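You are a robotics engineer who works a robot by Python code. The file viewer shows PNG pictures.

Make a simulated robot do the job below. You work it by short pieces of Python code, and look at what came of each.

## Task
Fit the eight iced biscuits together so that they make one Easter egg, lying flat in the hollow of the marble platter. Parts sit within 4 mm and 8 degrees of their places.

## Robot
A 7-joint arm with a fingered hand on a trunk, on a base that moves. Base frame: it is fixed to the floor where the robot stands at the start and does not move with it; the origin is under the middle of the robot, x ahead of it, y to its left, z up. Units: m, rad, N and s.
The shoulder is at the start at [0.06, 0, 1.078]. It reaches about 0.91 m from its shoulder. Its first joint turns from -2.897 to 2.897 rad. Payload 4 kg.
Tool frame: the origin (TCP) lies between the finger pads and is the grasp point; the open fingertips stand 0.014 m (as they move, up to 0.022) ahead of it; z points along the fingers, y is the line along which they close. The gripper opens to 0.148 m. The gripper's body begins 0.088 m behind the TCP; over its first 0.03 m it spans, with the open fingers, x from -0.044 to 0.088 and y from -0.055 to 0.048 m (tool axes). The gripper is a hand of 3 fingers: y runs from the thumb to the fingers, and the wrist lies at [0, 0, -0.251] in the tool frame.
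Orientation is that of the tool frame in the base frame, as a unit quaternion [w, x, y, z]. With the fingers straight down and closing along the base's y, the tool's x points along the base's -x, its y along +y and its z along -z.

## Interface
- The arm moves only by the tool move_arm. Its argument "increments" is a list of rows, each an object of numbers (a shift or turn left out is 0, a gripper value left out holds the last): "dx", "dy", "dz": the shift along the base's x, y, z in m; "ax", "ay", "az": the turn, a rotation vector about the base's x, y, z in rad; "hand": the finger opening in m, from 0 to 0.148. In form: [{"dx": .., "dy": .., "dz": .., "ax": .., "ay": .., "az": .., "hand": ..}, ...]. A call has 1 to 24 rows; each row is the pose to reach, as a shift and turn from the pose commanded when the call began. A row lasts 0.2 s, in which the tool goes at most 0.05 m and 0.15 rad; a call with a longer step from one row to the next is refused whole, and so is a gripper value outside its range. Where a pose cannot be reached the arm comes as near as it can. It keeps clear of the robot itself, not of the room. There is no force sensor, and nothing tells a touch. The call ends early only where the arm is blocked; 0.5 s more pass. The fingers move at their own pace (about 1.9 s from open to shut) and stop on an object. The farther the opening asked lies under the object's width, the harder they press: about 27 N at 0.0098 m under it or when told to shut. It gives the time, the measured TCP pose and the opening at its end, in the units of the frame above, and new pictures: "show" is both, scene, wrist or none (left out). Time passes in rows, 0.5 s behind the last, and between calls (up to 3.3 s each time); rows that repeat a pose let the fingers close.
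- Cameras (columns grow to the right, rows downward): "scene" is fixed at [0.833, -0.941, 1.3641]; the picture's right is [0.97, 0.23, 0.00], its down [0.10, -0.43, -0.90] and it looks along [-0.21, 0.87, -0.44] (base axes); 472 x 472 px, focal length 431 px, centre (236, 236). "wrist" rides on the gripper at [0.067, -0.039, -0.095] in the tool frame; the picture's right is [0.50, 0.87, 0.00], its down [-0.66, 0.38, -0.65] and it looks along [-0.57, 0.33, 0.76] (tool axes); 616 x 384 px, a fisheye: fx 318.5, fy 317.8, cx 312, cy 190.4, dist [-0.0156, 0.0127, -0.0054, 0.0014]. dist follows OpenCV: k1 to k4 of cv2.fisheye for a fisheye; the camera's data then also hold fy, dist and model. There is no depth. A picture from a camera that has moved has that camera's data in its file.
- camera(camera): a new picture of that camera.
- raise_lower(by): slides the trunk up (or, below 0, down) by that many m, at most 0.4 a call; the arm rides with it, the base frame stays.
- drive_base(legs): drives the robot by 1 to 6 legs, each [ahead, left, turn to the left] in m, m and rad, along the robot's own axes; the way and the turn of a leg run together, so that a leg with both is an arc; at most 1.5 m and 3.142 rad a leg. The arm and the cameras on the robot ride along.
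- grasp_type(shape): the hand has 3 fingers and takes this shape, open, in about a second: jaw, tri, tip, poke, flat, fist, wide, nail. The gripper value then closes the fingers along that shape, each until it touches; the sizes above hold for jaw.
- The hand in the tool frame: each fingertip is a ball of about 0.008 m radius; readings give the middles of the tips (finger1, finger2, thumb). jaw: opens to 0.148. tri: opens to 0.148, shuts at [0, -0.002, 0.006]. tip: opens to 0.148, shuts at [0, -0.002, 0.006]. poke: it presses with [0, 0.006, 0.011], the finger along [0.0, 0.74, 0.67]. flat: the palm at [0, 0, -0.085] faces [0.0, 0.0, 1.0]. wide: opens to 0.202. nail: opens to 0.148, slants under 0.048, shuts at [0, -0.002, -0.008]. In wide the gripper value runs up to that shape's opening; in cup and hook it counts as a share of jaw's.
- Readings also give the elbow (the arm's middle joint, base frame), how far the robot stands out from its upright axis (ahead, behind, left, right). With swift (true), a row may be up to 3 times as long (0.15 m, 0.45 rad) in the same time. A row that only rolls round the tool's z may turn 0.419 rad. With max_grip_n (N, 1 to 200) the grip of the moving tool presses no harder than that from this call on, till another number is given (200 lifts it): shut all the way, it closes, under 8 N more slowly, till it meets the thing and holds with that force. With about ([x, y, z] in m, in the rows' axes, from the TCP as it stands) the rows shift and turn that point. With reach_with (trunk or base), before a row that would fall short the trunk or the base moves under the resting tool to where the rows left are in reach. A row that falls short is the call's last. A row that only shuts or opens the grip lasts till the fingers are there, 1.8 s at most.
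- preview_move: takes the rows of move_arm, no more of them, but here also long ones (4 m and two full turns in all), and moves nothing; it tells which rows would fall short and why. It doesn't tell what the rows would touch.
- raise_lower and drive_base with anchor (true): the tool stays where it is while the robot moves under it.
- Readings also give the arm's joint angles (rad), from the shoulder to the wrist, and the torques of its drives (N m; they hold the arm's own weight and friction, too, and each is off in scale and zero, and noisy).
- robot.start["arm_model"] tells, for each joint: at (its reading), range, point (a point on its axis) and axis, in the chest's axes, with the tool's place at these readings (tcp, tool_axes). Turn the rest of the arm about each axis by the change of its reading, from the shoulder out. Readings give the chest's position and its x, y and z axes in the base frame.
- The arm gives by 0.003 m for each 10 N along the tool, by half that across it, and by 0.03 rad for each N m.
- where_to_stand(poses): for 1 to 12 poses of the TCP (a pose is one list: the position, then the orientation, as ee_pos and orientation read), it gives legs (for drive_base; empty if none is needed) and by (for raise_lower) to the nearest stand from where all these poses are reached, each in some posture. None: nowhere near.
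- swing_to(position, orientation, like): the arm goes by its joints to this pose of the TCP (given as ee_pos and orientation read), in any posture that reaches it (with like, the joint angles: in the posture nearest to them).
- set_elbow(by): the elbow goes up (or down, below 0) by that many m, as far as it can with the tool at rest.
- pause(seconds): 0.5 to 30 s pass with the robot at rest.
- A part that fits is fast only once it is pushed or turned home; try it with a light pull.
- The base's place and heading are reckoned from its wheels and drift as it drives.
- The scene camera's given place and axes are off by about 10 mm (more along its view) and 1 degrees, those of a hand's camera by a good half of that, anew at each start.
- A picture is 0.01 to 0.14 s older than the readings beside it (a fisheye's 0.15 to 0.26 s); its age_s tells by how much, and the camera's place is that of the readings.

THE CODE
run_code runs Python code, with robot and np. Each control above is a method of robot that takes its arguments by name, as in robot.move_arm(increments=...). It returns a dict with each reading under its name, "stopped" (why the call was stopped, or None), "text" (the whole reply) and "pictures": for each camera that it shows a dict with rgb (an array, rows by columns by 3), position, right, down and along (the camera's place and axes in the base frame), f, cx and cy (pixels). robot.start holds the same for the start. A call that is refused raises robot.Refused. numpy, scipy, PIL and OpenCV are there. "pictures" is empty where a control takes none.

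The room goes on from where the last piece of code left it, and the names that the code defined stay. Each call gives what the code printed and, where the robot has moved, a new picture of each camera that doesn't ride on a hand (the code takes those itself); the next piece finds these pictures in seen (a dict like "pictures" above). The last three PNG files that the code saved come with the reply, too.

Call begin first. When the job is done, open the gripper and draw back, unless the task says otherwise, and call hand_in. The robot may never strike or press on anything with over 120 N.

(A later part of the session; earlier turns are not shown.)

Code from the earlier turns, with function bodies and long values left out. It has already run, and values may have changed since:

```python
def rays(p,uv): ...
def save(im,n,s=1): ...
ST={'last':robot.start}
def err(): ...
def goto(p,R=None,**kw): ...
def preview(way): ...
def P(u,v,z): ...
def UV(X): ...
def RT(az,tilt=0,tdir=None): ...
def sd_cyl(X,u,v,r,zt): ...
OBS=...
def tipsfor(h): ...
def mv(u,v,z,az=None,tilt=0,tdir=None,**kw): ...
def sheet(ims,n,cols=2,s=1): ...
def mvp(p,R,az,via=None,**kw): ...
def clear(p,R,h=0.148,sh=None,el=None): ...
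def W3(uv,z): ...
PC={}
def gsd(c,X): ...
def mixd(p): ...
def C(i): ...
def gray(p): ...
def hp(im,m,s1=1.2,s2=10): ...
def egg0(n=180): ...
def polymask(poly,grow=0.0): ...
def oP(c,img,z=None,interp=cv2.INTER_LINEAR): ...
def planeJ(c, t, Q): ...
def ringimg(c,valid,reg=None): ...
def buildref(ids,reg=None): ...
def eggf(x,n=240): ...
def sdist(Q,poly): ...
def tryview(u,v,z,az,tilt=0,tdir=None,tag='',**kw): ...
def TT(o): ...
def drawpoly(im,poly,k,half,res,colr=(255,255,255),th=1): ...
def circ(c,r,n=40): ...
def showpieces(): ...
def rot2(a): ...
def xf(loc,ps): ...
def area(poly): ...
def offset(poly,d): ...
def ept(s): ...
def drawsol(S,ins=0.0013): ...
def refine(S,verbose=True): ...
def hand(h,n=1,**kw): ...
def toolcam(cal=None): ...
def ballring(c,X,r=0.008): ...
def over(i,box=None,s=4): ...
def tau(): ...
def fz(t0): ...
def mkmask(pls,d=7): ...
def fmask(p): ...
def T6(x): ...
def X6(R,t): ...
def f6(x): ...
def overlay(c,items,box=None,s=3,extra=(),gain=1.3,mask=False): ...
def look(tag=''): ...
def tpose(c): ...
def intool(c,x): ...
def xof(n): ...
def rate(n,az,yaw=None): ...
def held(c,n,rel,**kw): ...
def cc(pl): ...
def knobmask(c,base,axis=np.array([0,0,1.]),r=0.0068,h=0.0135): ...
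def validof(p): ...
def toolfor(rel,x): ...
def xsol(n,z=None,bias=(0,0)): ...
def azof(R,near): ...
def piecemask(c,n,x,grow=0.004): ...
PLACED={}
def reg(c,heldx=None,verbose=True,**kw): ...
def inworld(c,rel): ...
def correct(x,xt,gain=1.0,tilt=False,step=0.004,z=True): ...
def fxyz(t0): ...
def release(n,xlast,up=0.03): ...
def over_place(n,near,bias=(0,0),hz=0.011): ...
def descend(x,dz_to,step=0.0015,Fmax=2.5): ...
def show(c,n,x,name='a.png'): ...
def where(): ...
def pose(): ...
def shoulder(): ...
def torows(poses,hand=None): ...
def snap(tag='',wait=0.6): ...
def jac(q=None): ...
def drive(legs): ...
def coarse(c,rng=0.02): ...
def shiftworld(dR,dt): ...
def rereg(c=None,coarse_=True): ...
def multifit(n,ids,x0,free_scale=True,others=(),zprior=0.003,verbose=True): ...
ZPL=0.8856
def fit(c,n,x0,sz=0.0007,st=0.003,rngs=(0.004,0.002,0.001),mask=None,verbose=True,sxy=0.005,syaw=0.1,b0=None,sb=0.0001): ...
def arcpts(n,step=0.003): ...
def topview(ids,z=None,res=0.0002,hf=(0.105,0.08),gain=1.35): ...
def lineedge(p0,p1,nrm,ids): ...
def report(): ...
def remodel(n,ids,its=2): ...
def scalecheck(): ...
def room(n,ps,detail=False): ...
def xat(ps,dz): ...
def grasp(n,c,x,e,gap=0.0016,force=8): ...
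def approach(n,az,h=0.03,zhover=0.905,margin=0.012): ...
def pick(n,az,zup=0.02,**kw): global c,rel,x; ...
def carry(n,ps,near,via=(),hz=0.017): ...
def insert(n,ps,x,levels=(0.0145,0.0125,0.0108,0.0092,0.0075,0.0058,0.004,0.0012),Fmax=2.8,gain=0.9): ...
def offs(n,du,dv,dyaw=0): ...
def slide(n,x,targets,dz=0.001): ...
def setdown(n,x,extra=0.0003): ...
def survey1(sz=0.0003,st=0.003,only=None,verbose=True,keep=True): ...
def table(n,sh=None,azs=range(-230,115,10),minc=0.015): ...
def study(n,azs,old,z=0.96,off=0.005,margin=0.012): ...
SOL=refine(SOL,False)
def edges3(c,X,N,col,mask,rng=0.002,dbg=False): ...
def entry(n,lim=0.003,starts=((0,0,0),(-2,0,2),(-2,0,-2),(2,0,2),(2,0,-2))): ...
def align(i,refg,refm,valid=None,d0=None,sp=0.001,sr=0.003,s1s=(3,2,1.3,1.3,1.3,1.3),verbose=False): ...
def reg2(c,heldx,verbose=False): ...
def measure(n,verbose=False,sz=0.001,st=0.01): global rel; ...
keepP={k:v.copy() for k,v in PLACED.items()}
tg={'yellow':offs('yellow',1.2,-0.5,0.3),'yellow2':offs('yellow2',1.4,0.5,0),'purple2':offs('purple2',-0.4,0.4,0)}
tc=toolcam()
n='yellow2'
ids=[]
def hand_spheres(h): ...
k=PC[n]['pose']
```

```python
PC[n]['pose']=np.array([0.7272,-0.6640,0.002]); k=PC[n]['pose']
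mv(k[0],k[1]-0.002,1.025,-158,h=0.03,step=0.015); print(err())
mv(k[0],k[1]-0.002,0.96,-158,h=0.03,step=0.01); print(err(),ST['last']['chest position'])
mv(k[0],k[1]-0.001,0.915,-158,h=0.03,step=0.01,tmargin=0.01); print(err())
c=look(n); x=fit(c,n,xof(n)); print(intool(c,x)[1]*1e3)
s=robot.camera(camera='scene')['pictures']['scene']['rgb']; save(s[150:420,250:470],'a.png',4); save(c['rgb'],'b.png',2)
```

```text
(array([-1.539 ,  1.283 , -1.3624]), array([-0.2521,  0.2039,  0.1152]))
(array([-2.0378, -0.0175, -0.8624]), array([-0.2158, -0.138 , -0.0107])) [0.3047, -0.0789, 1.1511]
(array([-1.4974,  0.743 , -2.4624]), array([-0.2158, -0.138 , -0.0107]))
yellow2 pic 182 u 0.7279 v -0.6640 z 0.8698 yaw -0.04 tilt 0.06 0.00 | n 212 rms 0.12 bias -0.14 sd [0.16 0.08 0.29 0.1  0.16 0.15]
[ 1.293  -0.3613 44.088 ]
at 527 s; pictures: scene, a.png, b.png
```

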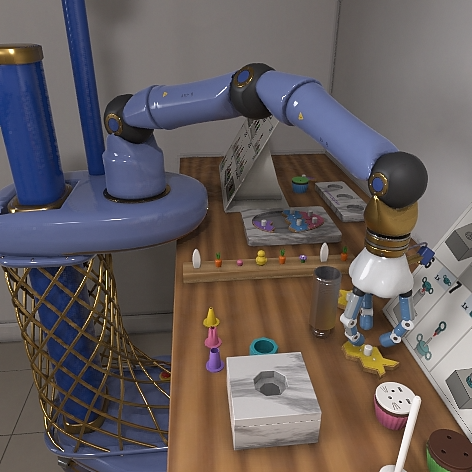

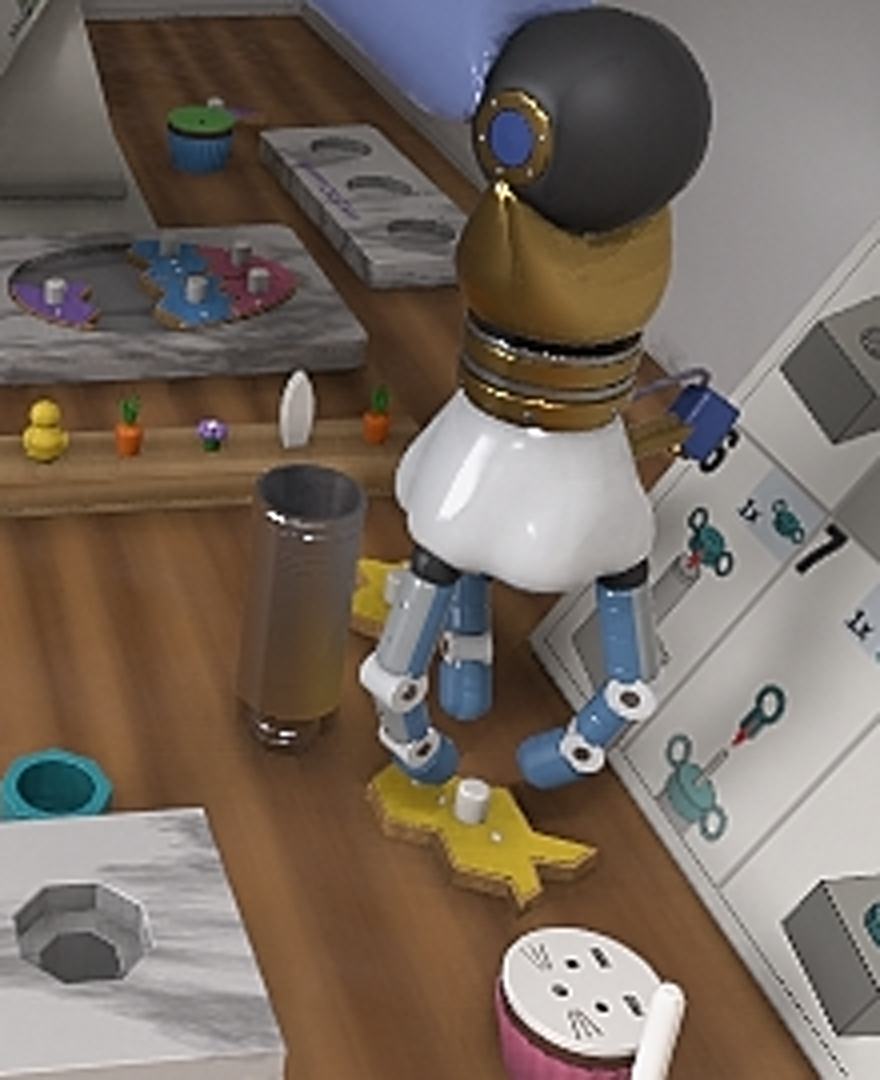

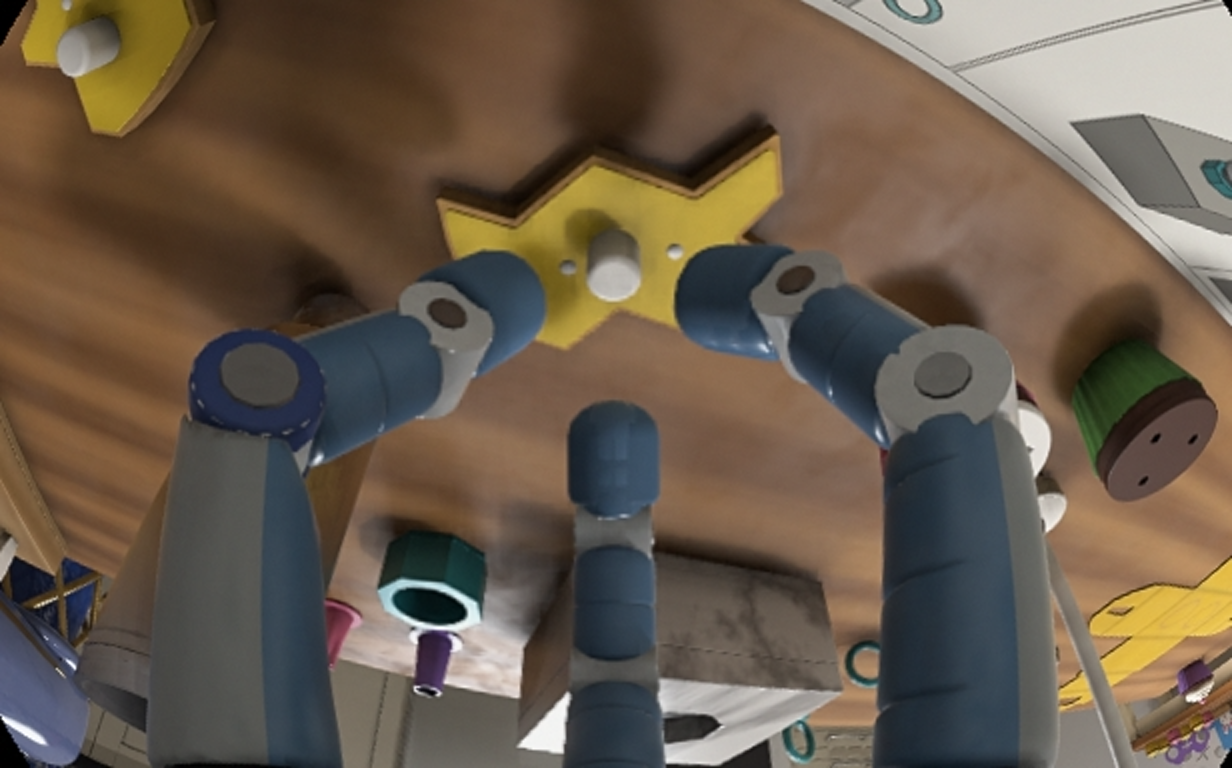

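```python
PC[n]['pose']=x[[0,1,3]].copy()
pick(n,-158)
p=ST['cmd'][0].copy(); goto(p+P(0.002,-0.002,0.03),step=0.008); p=ST['cmd'][0].copy(); p[2]=1.035; goto(p-P(0.003,0,0),step=0.012); print(err(),ST['last']['joint angles'])
SOL=refine(SOL,False); report(); EN=entry(n)
```

```text
yellow2 pic 183 u 0.7277 v -0.6647 z 0.8700 yaw -0.07 tilt 0.04 0.06 | n 184 rms 0.12 bias -0.13 sd [0.17 0.09 0.29 0.11 0.16 0.14]
in tool [ 1.0621  1.335  34.742 ]
yellow2 pic 184 u 0.7277 v -0.6641 z 0.8695 yaw -0.06 tilt -0.11 0.07 | n 154 rms 0.18 bias 0.04 sd [0.2  0.11 0.31 0.13 0.14 0.15]
in tool [-0.7327  0.3005 19.7015] err [-0.8809  2.8557 -1.0205] [-0.2158 -0.138  -0.0107]
z 0.8858 F -0.4
width 0.0092 [[10.5, 6.4, 6.1], [-9.8, 5.8, 5.9], [-0.2, -12.0, 6.2]]
yellow2 pic 185 u 0.7273 v -0.6641 z 0.8698 yaw -0.01 tilt -0.10 0.49 | n 174 rms 0.21 bias 0.01 sd [0.18 0.1  0.24 0.13 0.17 0.16]
in tool [-0.1333  0.2395 15.2089]
yellow2 pic 186 u 0.7270 v -0.6643 z 0.8906 yaw -0.03 tilt -0.14 1.01 | n 171 rms 0.27 bias -0.03 sd [0.19 0.11 0.26 0.16 0.26 0.22]
   in tool [ 0.0967  0.1018 14.9886] moved [ 0.23   -0.1378 -0.2203] [-0.1196 -0.5159  0.0866]
(array([-2.4626,  0.4872, -0.8624]), array([-0.3297, -0.15  , -0.1247])) [0.628, 1.115, -0.789, 0.684, 0.689, 1.508, 0.611]
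  pink     du  0.98 dv  0.02 yaw -0.66
  purple   du  0.03 dv -0.26 yaw -0.45
  pink2    du  0.83 dv -0.11 yaw  0.07
  blue2    du  1.61 dv -0.38 yaw  0.79
  blue     du  1.21 dv  0.08 yaw -0.12
entry off 0.44 -0.79 yaw 0.34 {'wall': 1.16, 'purple': 1.04, 'blue2': 1.27, 'blue': 1.21}
at 537 s; pictures: scene, a.png
```

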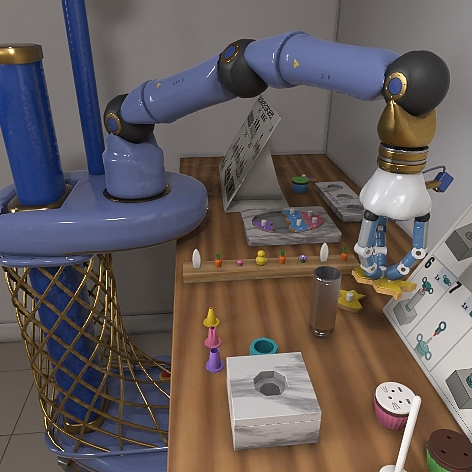

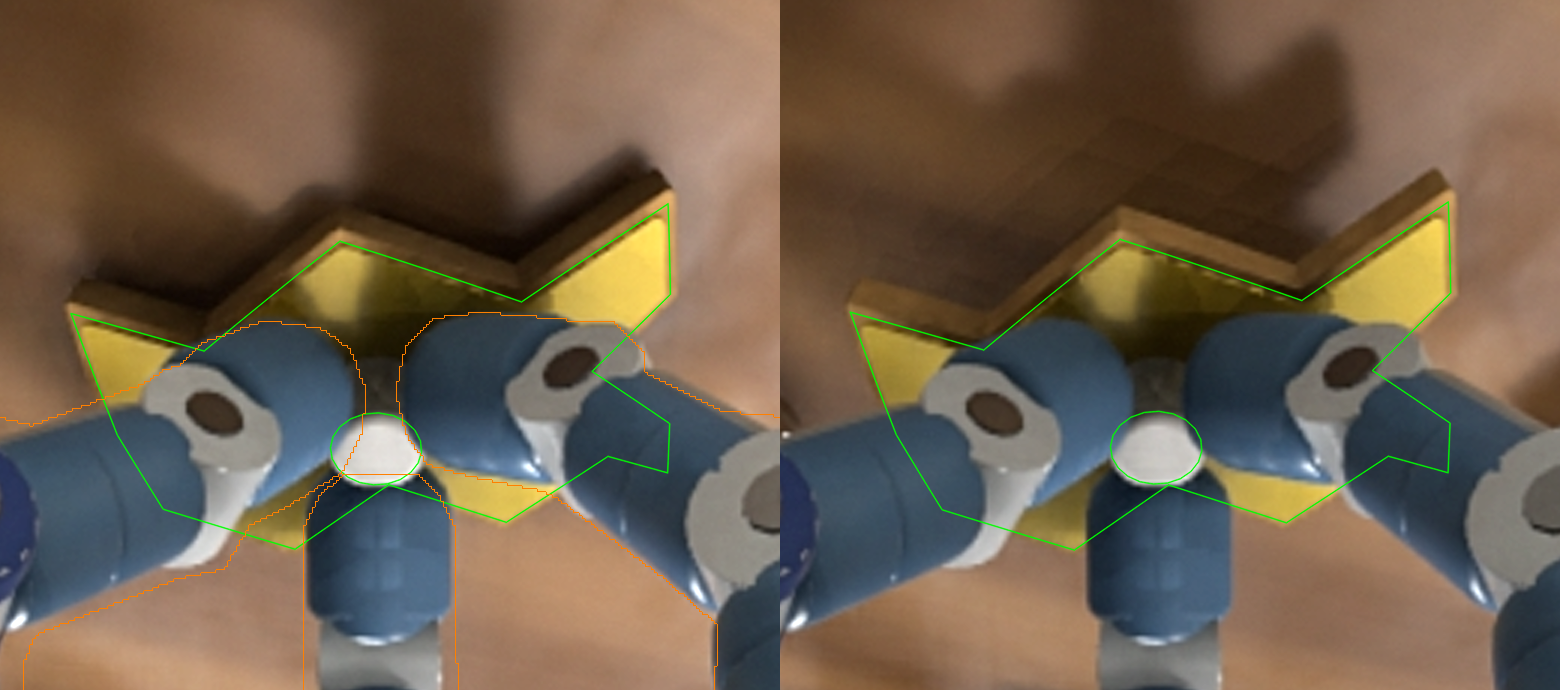

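```python
c,x=carry(n,EN,-189,via=[(0.72,-0.62,1.05,-158),(0.71,-0.45,1.05,-160),(0.69,-0.28,0.99,-180)])
def insert(n,ps,x,levels=(0.0145,0.0125,0.0108,0.0092,0.0075,0.0058,0.004,0.0012),Fmax=2.8,gain=0.45):
    t0=None; c=None
    for k,dz in enumerate(levels):
        if x[2]-ZPL<dz+0.0005: continue
        g=0.85 if k==0 else gain
        xt=xat(ps,dz); xt[[0,1]]=x[[0,1]]+g*(xt[[0,1]]-x[[0,1]]); dy=(xt[3]-x[3]+np.pi)%(2*np.pi)-np.pi; xt[3]=x[3]+g*dy
        correct(x,xt,step=0.002); F=0 if t0 is None else fz(t0)
        if dz>0.009: t0=tau() if t0 is None else (t0+tau())/2
        elif t0 is None: t0=tau()
        print('%4.1f F %4.1f'%(dz*1e3,F),end=''); c,x=measure(n)
        if F>Fmax or max(abs(np.degrees(x[4:6])))>2.5 or x[2]-ZPL>dz+0.0016: print('BLOCKED'); return c,x,False
    return c,x,True
c,x,ok=insert(n,EN,x,levels=(0.0148,0.013,0.0114,0.0098,0.0083,0.0068,0.0052,0.0035,0.0012)); show(c,n,x)
```

```text
187 d [-1.9061  1.5082  0.5635] [-0.0933  0.188  -0.0392] ncc 0.922 n 16663
   neighbours {'purple': 87, 'blue2': 197, 'blue': 225} shift [-0.05  0.16  0.01]
  off du -0.97 dv  1.77 dz 17.18 yaw -0.17 tilt  0.94 -0.53 | tool [-0.1 -0.1 15.4] nb [-0.   0.2  0. ] n 149 {'wall': -1.37, 'purple': -1.33, 'blue2': 1.47, 'blue': 2.11}
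14.8 F  0.0  off du  0.44 dv -0.69 dz 14.55 yaw  0.25 tilt  1.41 -0.42 | tool [-0.2 -0.1 15.4] nb [0.  0.1 0.1] n 147 {'wall': 1.09, 'purple': 1.07, 'blue2': 1.27, 'blue': 1.27}
13.0 F -0.9  off du  0.01 dv -0.73 dz 12.94 yaw -0.95 tilt  1.10 -0.61 | tool [-0.5  0.3 15.7] nb [-0.   0.2  0.1] n 143 {'wall': 1.23, 'purple': 0.1, 'blue2': 2.33, 'blue': 1.02}
11.4 F -1.2  off du  0.88 dv -1.62 dz 11.48 yaw -0.40 tilt  0.90 -0.55 | tool [-0.4  0.2 15.5] nb [-0.   0.1  0.1] n 148 {'wall': 2.13, 'purple': 0.81, 'blue2': 1.7, 'blue': 0.13}
 9.8 F -0.9  off du  1.16 dv -1.52 dz 10.00 yaw  1.41 tilt  1.24 -1.10 | tool [-0.3  0.1 15.7] nb [-0.   0.2  0.1] n 136 {'wall': 1.59, 'purple': 1.42, 'blue2': 0.3, 'blue': 0.15}
 8.3 F  1.0  off du  0.86 dv -0.97 dz  8.11 yaw  1.04 tilt  1.43 -1.16 | tool [-0.2 -0.2 15.2] nb [-0.   0.2  0.1] n 146 {'wall': 1.16, 'purple': 1.4, 'blue2': 0.56, 'blue': 0.71}
 6.8 F  0.7  off du  0.61 dv -0.76 dz  7.15 yaw  0.45 tilt  1.64 -1.50 | tool [-0.  -0.3 15.1] nb [-0.1  0.1  0. ] n 144 {'wall': 1.11, 'purple': 1.23, 'blue2': 1.04, 'blue': 1.07}
 5.2 F  0.4  off du  0.60 dv -0.59 dz  5.11 yaw  0.42 tilt  1.71 -1.31 | tool [-0.  -0.3 15.1] nb [-0.1  0.1  0. ] n 161 {'wall': 0.94, 'purple': 1.3, 'blue2': 0.97, 'blue': 1.16}
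 3.5 F  0.3  off du  0.73 dv -0.50 dz  3.90 yaw  0.51 tilt  1.66 -1.49 | tool [ 0.  -0.3 15. ] nb [-0.   0.1  0. ] n 157 {'wall': 0.83, 'purple': 1.46, 'blue2': 0.77, 'blue': 1.1}
 1.2 F  0.9  off du  0.60 dv -0.31 dz  0.85 yaw  0.39 tilt  1.17 -1.30 | tool [-0.1 -0.  15.3] nb [-0.   0.1  0. ] n 153 {'wall': 0.67, 'purple': 1.3, 'blue2': 0.85, 'blue': 1.31}
at 556 s; pictures: scene, a.png
```

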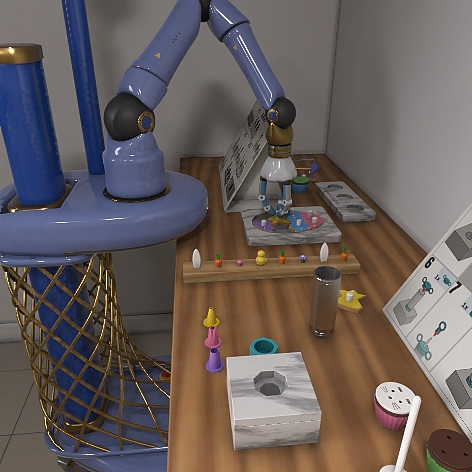

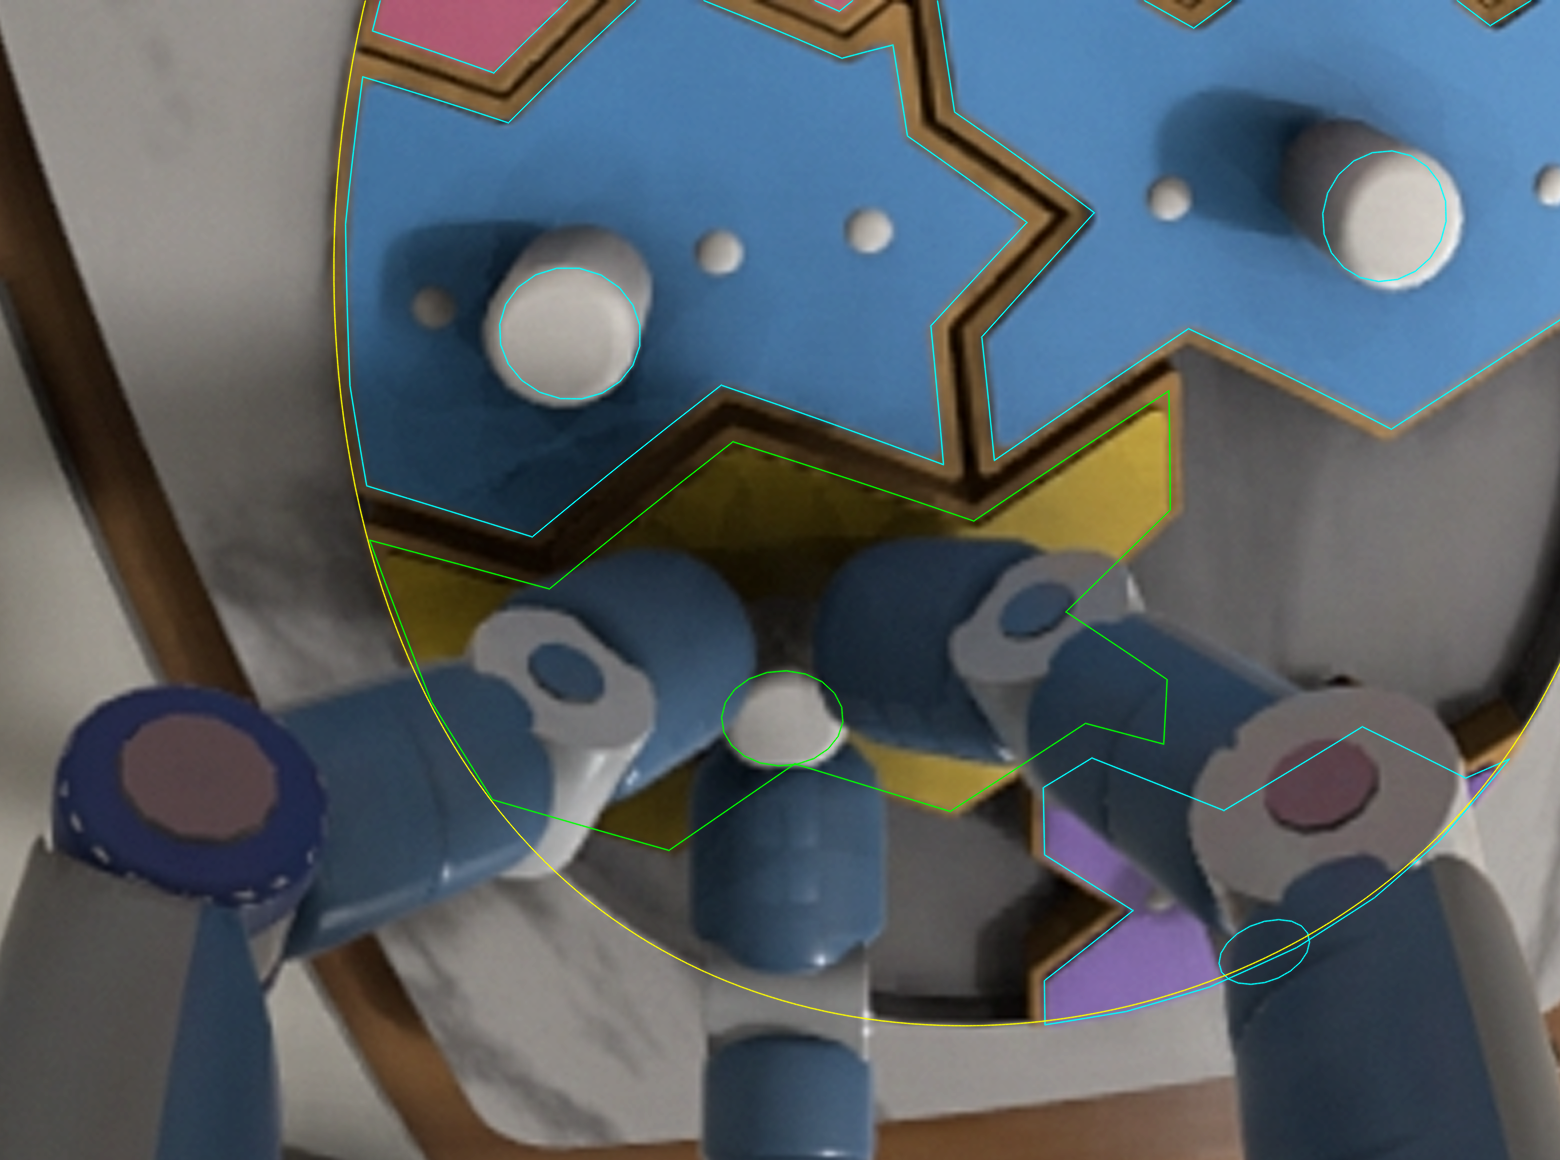

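```python
c,x=slide(n,x,[offs(n,1.2,0.9,0)],dz=0.0006)
c,x=setdown(n,x)
c=release(n,x,0.06); show(c,n,PLACED[n],'b.png')
for m in PLACED: print(m,room(m,PLACED[m][[0,1,3]],True))
table('yellow',azs=range(-130,-70,5))
```

```text
F [-0.7 -0.3  1.6]  off du  0.55 dv  0.89 dz  0.16 yaw -1.20 tilt  0.45 -0.72 | tool [-0.4 -0.  15.6] nb [-0.   0.1 -0. ] n 160 {'wall': -0.3, 'purple': -0.34, 'blue2': 1.2, 'blue': 1.15}
set F 0.9  off du  0.59 dv  0.85 dz -0.05 yaw -1.24 tilt  0.65 -0.08 | tool [-0.3 -0.  15.1] nb [-0.   0.1 -0. ] n 164 {'wall': -0.26, 'purple': -0.32, 'blue2': 1.21, 'blue': 1.11}
199 d [-1.2893  1.1801  0.0868] [-0.1105  0.1675 -0.0357] ncc 0.969 n 16435
  purple   du -0.01 dv -0.28 dz  0.03 yaw -0.15 tilt -0.01  0.00 n 49 rms 0.15 bias 0.14 sd [0.22 0.16 0.26] (weak)
  blue2    du  1.67 dv -0.43 dz -0.08 yaw  0.87 tilt  0.02 -0.02 n 195 rms 0.08 bias -0.15 sd [0.07 0.09 0.11] 
  blue     du  1.18 dv  0.05 dz -0.03 yaw -0.09 tilt  0.03  0.03 n 215 rms 0.06 bias -0.06 sd [0.07 0.06 0.12] 
  yellow2  du  0.47 dv  0.75 dz  0.04 yaw -0.70 tilt  0.07 -0.02 n 256 rms 0.12 bias -0.14 sd [0.12 0.05 0.1 ] 
pink {'wall': -0.14, 'pink2': 0.8, 'blue2': 0.75, 'blue': 0.71}
purple {'wall': 0.45, 'yellow2': 0.2}
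pink2 {'wall': -0.36, 'pink': 0.8, 'blue2': 0.23}
blue2 {'wall': -0.48, 'pink': 0.73, 'pink2': 0.14, 'blue': 1.13, 'yellow2': 1.08}
blue {'wall': 0.22, 'pink': 0.69, 'blue2': 1.16, 'yellow2': 1.31}
yellow2 {'wall': -0.2, 'purple': 0.04, 'blue2': 1.02, 'blue': 1.31}
yellow turn 30.0
  az -130 ->  -99  n 133 sdyaw 0.14 sdpos 0.23 dot 14.1  pick 0.019 card2   place 0.053 card1
  az -125 ->  -94  n 133 sdyaw 0.13 sdpos 0.22 dot 15.3  pick 0.021 card2   place 0.052 card1
  az -120 ->  -89  n 132 sdyaw 0.12 sdpos 0.21 dot 16.3  pick 0.024 card2   place 0.051 card1
  az -115 ->  -84  n 129 sdyaw 0.11 sdpos 0.21 dot 15.1  pick 0.027 card2   place 0.052 card1
  az -110 ->  -79  n 128 sdyaw 0.12 sdpos 0.22 dot 13.9  pick 0.031 card2   place 0.053 card1
  az -105 ->  -74  n 125 sdyaw 0.11 sdpos 0.22 dot 12.7  pick 0.033 card2   place 0.054 card1
  az -100 ->  -69  n 124 sdyaw 0.10 sdpos 0.22 dot 11.5  pick 0.036 card2   place 0.057 card1
  az  -95 ->  -64  n 118 sdyaw 0.11 sdpos 0.23 dot 10.2  pick 0.039 card2   place 0.059 card1
  az  -90 ->  -59  n 114 sdyaw 0.11 sdpos 0.24 dot 9.0  pick 0.041 barrel  place 0.063 card1
  az  -85 ->  -54  n 106 sdyaw 0.12 sdpos 0.25 dot 7.8  pick 0.041 barrel  place 0.067 card1
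  az  -80 ->  -49  n  99 sdyaw 0.13 sdpos 0.26 dot 6.7  pick 0.039 card2   place 0.067 shelf
  az  -75 ->  -44  n 101 sdyaw 0.13 sdpos 0.26 dot 5.7  pick 0.037 card2   place 0.061 shelf
  reach [np.float64(0.117), np.float64(0.117), np.float64(0.115), np.float64(0.109)]
at 564 s; pictures: scene, b.png
```

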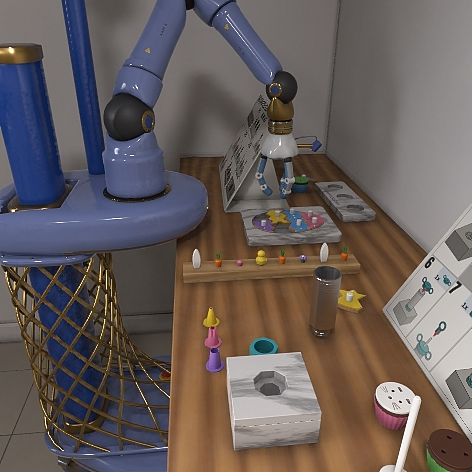

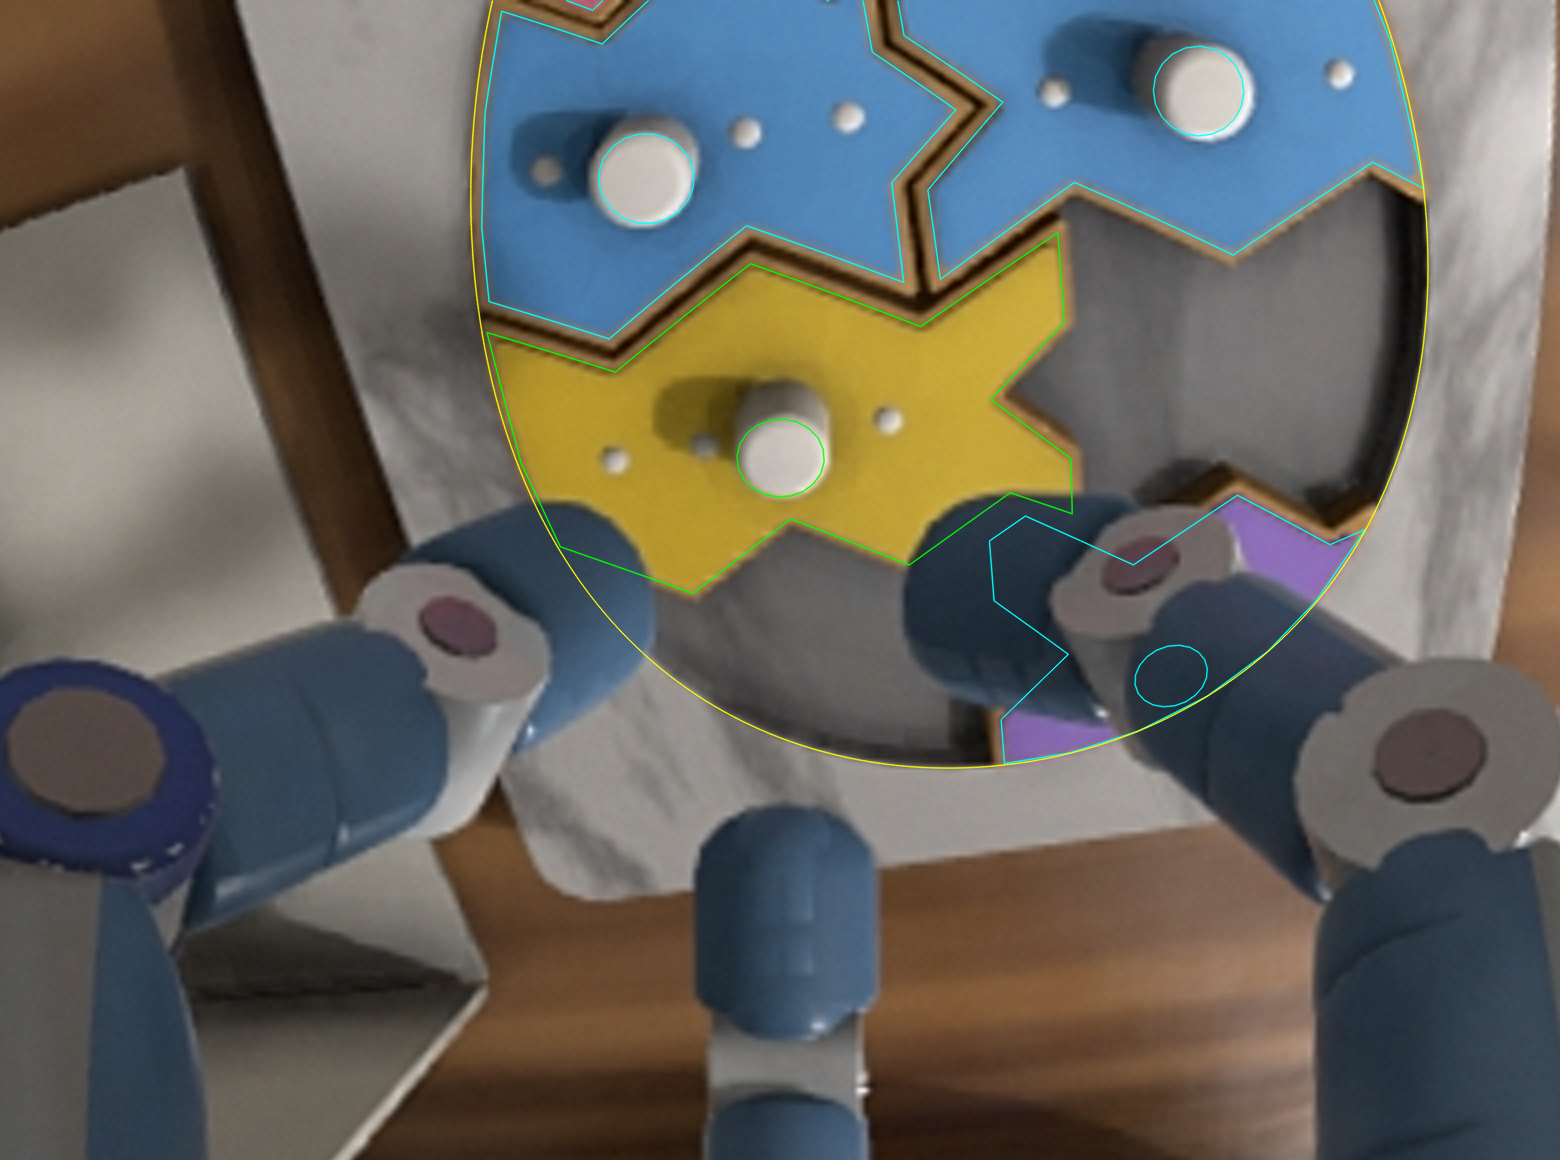

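```python
mv(0.71,-0.20,1.02,-180,h=0.03); hand(0.148,2)
mvp(P(0.70,-0.19,1.02),RT(-180,25),-180); c=survey1(); entry('yellow'); entry('purple2')
mvp(P(0.70,-0.24,1.04),RT(-160),-160); hand(0.03,2)
n='yellow'; mv(0.73,-0.44,1.02,-100,h=0.03); mv(0.748,-0.505,0.98,-100,h=0.03)
study(n,[-70,-125,-100],[37,38,41,181],z=0.97,off=0.003)
SOL=refine(SOL,False); report(); entry('yellow')
```

```text
200 d [0.1672 1.0909 0.8558] [ 0.1697  0.0232 -0.2076] ncc 0.988 n 58664
  pink     du  0.96 dv  0.06 dz -0.02 yaw -0.62 tilt  0.00 -0.00 n 228 rms 0.09 bias 0.07 sd [0.08 0.08 0.16] 
  purple   du -0.03 dv -0.22 dz -0.01 yaw -0.18 tilt -0.01 -0.00 n 245 rms 0.11 bias 0.12 sd [0.13 0.08 0.17] 
  pink2    du  0.80 dv -0.09 dz -0.05 yaw -0.02 tilt  0.00 -0.00 n 223 rms 0.11 bias -0.08 sd [0.08 0.07 0.16] 
  blue2    du  1.66 dv -0.40 dz -0.06 yaw  0.80 tilt  0.00 -0.02 n 308 rms 0.10 bias -0.19 sd [0.05 0.06 0.11] 
  blue     du  1.23 dv  0.09 dz -0.01 yaw -0.07 tilt  0.01 -0.00 n 229 rms 0.10 bias -0.02 sd [0.06 0.09 0.16] 
  yellow2  du  0.42 dv  0.71 dz  0.08 yaw -0.66 tilt  0.09 -0.01 n 338 rms 0.13 bias -0.14 sd [0.08 0.08 0.11] 
entry off 0.31 0.36 yaw 0.51 {'wall': 0.71, 'purple': 0.9, 'blue2': 1.7, 'yellow2': 0.72}
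entry off -0.06 -0.11 yaw 0.08 {'wall': 0.37, 'purple': 0.75, 'yellow2': 0.31}
yellow pic 201 u 0.7484 v -0.5147 z 0.8684 yaw -0.18 tilt -0.02 0.05 | n 261 rms 0.14 bias -0.06 sd [0.1  0.23 0.68 0.12 0.16 0.17]
yellow pic 202 u 0.7484 v -0.5151 z 0.8684 yaw -0.28 tilt -0.06 0.00 | n 260 rms 0.12 bias -0.05 sd [0.15 0.21 0.7  0.12 0.16 0.17]
yellow pic 203 u 0.7478 v -0.5151 z 0.8688 yaw -0.00 tilt -0.05 0.04 | n 259 rms 0.12 bias -0.05 sd [0.07 0.25 0.69 0.12 0.16 0.17]
z 0.86989 cal [ 0.4238  2.1259 -1.4972] [ 0.0334  0.8565 -0.0379] rms px [0.22 0.19 0.17 0.17 0.15 0.2  0.21] d rms [0.6799 0.5577 0.5978] [0.0767 0.0888 0.1326]
z 0.86989 cal [ 0.4238  2.1259 -1.4972] [ 0.0334  0.8565 -0.0379] rms px [0.17 0.14 0.16 0.16 0.15 0.14 0.18] d rms [0.6677 0.5596 0.5998] [0.0752 0.0857 0.1326]
shift [-0.5012  0.0542  0.1157] area ratio 0.9891087242362978
yellow pic 201 u 0.7483 v -0.5145 z 0.8691 yaw -0.15 tilt 0.00 -0.00 | n 261 rms 0.11 bias -0.03 sd [0.1  0.24 0.69 0.12 0.16 0.17]
yellow pic 202 u 0.7486 v -0.5149 z 0.8691 yaw -0.26 tilt 0.00 0.01 | n 261 rms 0.09 bias -0.02 sd [0.15 0.21 0.71 0.12 0.16 0.16]
yellow pic 203 u 0.7478 v -0.5148 z 0.8695 yaw 0.04 tilt -0.00 0.02 | n 260 rms 0.10 bias -0.03 sd [0.07 0.25 0.7  0.12 0.16 0.17]
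  pink     du  1.04 dv  0.03 yaw -0.66
  purple   du -0.18 dv -0.06 yaw -0.47
  pink2    du  0.84 dv -0.11 yaw -0.04
  blue2    du  1.70 dv -0.40 yaw  0.78
  blue     du  1.32 dv  0.10 yaw -0.14
  yellow2  du  0.50 dv  0.78 yaw -0.76
entry off 0.19 0.39 yaw 0.28 {'wall': 0.81, 'purple': 0.99, 'blue2': 1.92, 'yellow2': 0.84}
at 582 s; pictures: scene
```

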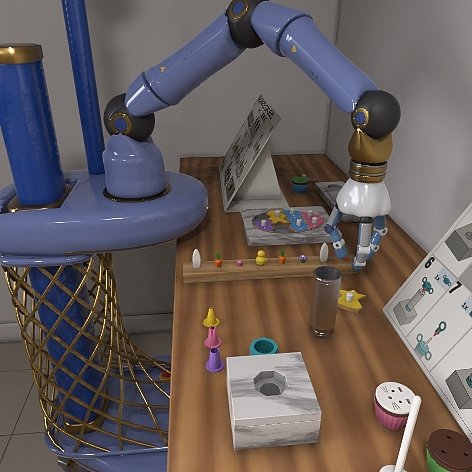

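```python
pick(n,-100)
EN=entry(n)
p=ST['cmd'][0].copy(); p[2]=0.98; goto(p,step=0.015)
c,x=carry(n,EN,-70,via=[(0.73,-0.42,0.985,-100),(0.69,-0.28,0.98,-75)])
show(c,n,x,'b.png')
```

```text
yellow pic 204 u 0.7489 v -0.5148 z 0.8692 yaw 0.07 tilt 0.05 -0.00 | n 171 rms 0.12 bias -0.05 sd [0.07 0.26 0.45 0.14 0.15 0.15]
in tool [ 1.3185  1.7871 35.1965]
yellow pic 205 u 0.7487 v -0.5148 z 0.8698 yaw -0.09 tilt 0.10 0.11 | n 142 rms 0.19 bias -0.03 sd [0.07 0.25 0.4  0.14 0.15 0.15]
in tool [ 0.1602 -0.7101 19.2325] err [-0.9228 -0.4191 -0.2659] [ 0.2253 -0.1219 -0.0546]
z 0.8858 F 1.1
width 0.0092 [[9.4, 6.3, 6.2], [-9.6, 6.0, 6.0], [-0.3, -12.6, 4.3]]
yellow pic 206 u 0.7480 v -0.5147 z 0.8696 yaw 0.50 tilt 0.11 0.27 | n 112 rms 0.17 bias -0.07 sd [0.08 0.28 0.46 0.16 0.19 0.22]
in tool [-0.4938 -0.2761 15.6707]
yellow pic 207 u 0.7485 v -0.5140 z 0.8897 yaw 0.42 tilt 0.32 1.09 | n 108 rms 0.13 bias -0.05 sd [0.11 0.3  0.51 0.23 0.4  0.46]
   in tool [-0.5466 -0.2084 15.691 ] moved [-0.0527  0.0677  0.0203] [ 0.6916 -0.3898  0.0677]
entry off 0.19 0.39 yaw 0.28 {'wall': 0.81, 'purple': 0.99, 'blue2': 1.92, 'yellow2': 0.84}
208 d [-1.5872  0.6555 -0.0626] [ 0.0769 -0.2825 -0.0675] ncc 0.955 n 23463
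   neighbours {'pink': 207, 'purple': 180, 'pink2': 131, 'blue2': 152, 'blue': 177, 'yellow2': 130} shift [-0.12  0.06  0.23]
  off du -1.14 dv  1.76 dz 17.50 yaw  0.33 tilt -0.23 -0.09 | tool [-0.4 -0.2 15.4] nb [-0.1  0.1  0.2] n 120 {'wall': 1.9, 'purple': -0.87, 'blue2': 2.35, 'yellow2': -0.82}
at 597 s; pictures: scene, a.png, b.png
```

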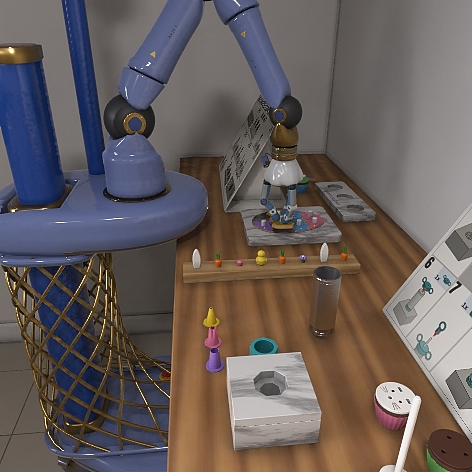

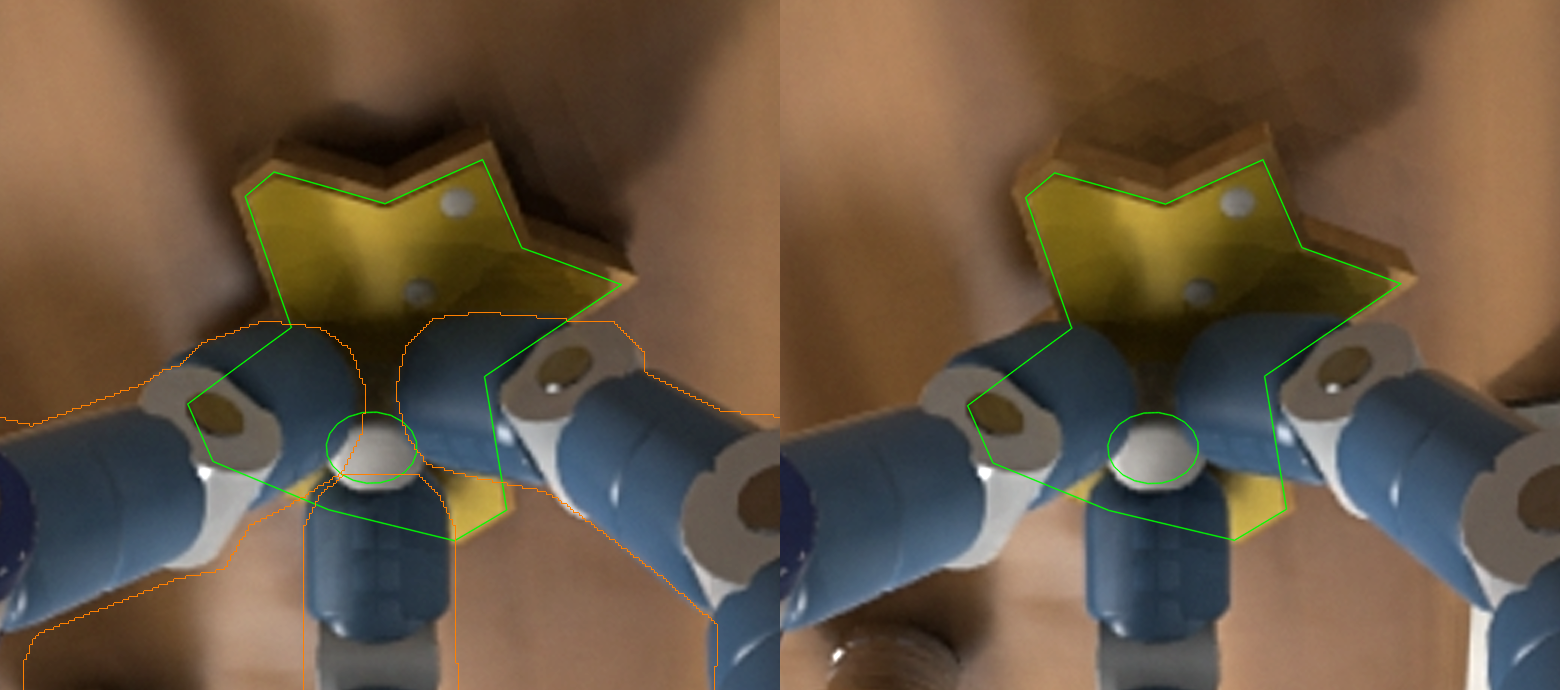

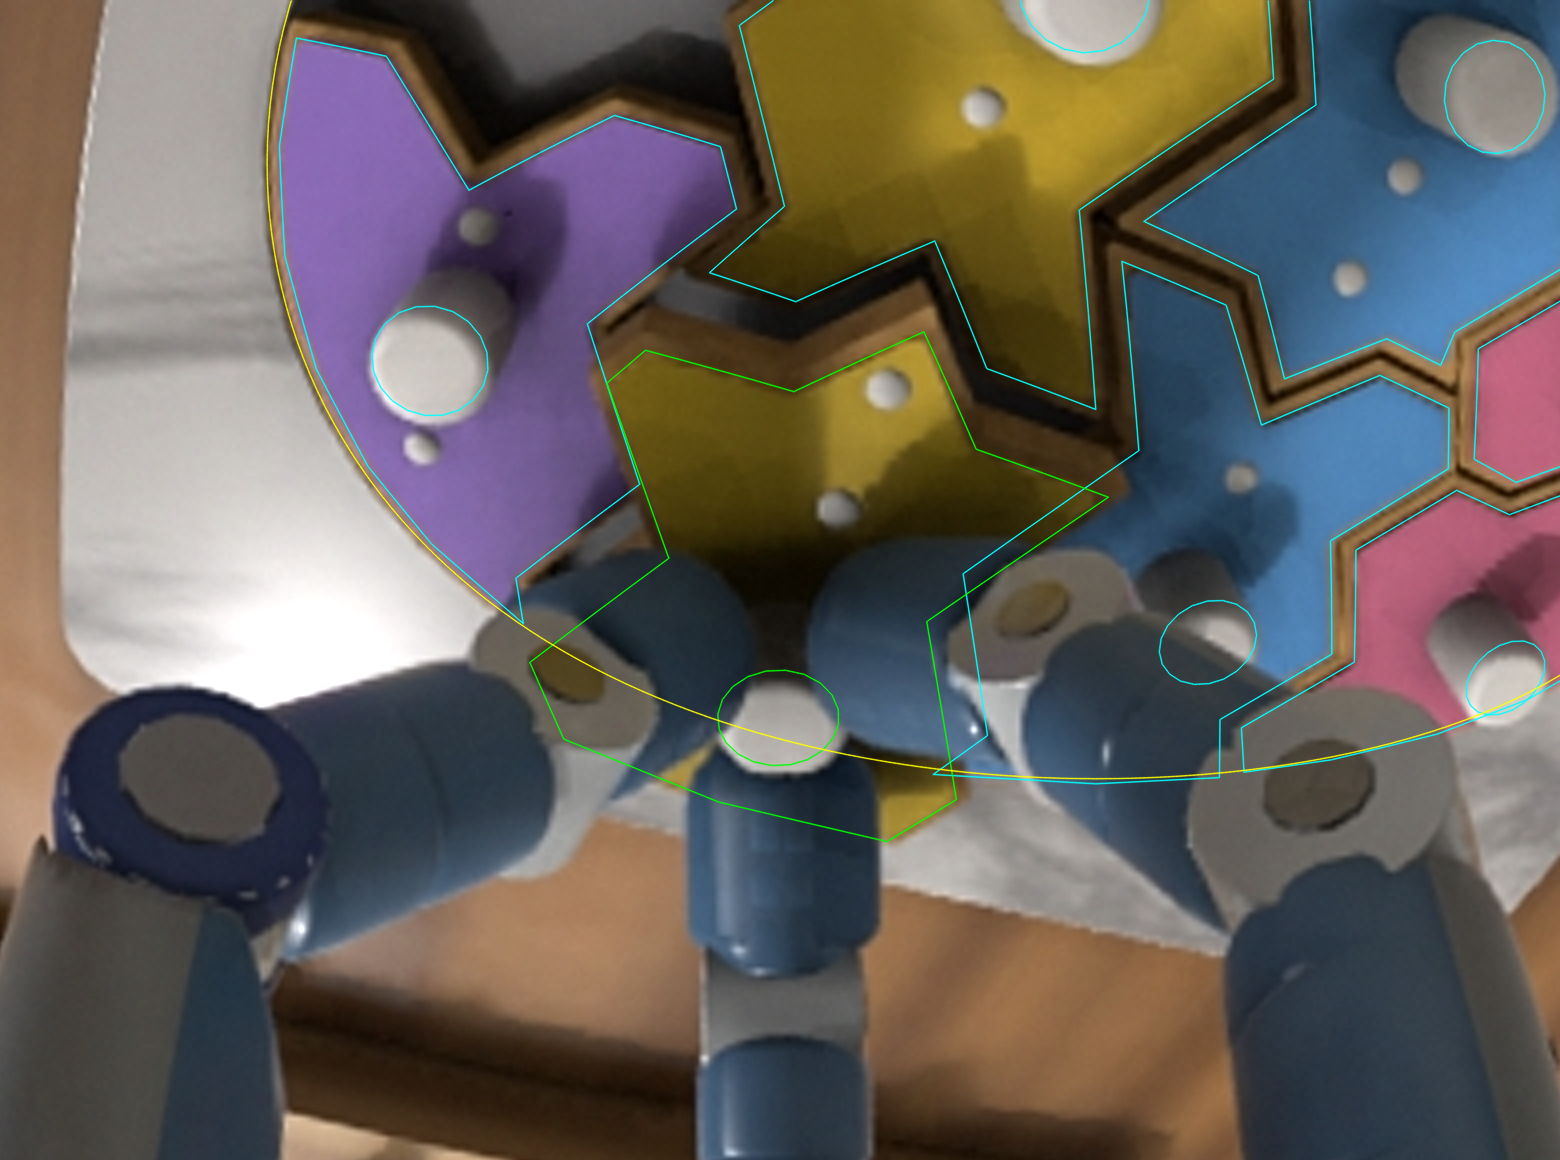

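```python
c,x,ok=insert(n,EN,x,levels=(0.0155,0.014,0.0125,0.011,0.0096,0.0082,0.0067,0.0052,0.0035,0.0012)); show(c,n,x)
```

```text
15.5 F  0.0  off du  0.34 dv  1.21 dz 15.83 yaw  0.35 tilt -0.23  0.09 | tool [-0.4 -0.2 15.4] nb [-0.2  0.   0.2] n 117 {'wall': 1.63, 'purple': 0.67, 'blue2': 1.37, 'yellow2': 0.07}
14.0 F -1.1  off du  0.21 dv  0.40 dz 14.72 yaw  0.30 tilt -0.21  0.18 | tool [-0.3 -0.3 15.2] nb [-0.1  0.1  0.2] n 121 {'wall': 0.82, 'purple': 1.0, 'blue2': 1.89, 'yellow2': 0.83}
12.5 F  0.5  off du  0.20 dv  0.51 dz 12.34 yaw  0.29 tilt -0.27  0.24 | tool [-0.3 -0.3 15.2] nb [-0.1  0.   0.1] n 118 {'wall': 0.93, 'purple': 0.93, 'blue2': 1.85, 'yellow2': 0.74}
11.0 F -0.5  off du -0.60 dv  0.72 dz 10.65 yaw  0.23 tilt -0.35  0.22 | tool [-0.4 -0.4 15.2] nb [-0.1  0.   0.1] n 118 {'wall': 1.02, 'purple': 0.15, 'blue2': 2.44, 'yellow2': 0.33}
 9.6 F -0.6  off du -0.55 dv  0.89 dz  9.53 yaw  0.27 tilt -0.24  0.26 | tool [-0.3 -0.4 15.1] nb [-0.1  0.   0.1] n 115 {'wall': 1.2, 'purple': 0.1, 'blue2': 2.3, 'yellow2': 0.23}
 8.2 F -0.6  off du  0.50 dv -0.20 dz  8.15 yaw  0.34 tilt -0.38  0.31 | tool [-0.3 -0.3 15.2] nb [-0.1  0.   0.1] n 120 {'wall': 0.26, 'purple': 1.29, 'blue2': 1.95, 'yellow2': 1.05}
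 6.7 F -0.6  off du  0.24 dv -0.24 dz  6.87 yaw -0.50 tilt -0.57 -0.30 | tool [-0.5 -0.5 15.2] nb [-0.1 -0.   0.1] n 118 {'wall': 0.07, 'purple': 1.44, 'blue2': 2.0, 'yellow2': 1.01}
 5.2 F -0.4  off du  0.32 dv -0.10 dz  4.89 yaw -0.46 tilt -0.55 -0.42 | tool [-0.5 -0.5 15.2] nb [-0.1  0.   0.2] n 114 {'wall': 0.21, 'purple': 1.43, 'blue2': 2.03, 'yellow2': 0.87}
 3.5 F -1.9  off du  0.42 dv  0.53 dz  3.67 yaw  0.44 tilt -0.45 -0.39 | tool [-0.4 -0.5 15.2] nb [-0.1  0.   0.2] n 120 {'wall': 0.98, 'purple': 1.1, 'blue2': 1.63, 'yellow2': 0.63}
 1.2 F  0.4  off du  0.39 dv  0.74 dz  0.97 yaw  0.53 tilt -0.46 -0.28 | tool [-0.5 -0.5 15.3] nb [-0.1  0.1  0.2] n 114 {'wall': 1.19, 'purple': 0.96, 'blue2': 1.54, 'yellow2': 0.48}
at 609 s; pictures: scene, a.png
```

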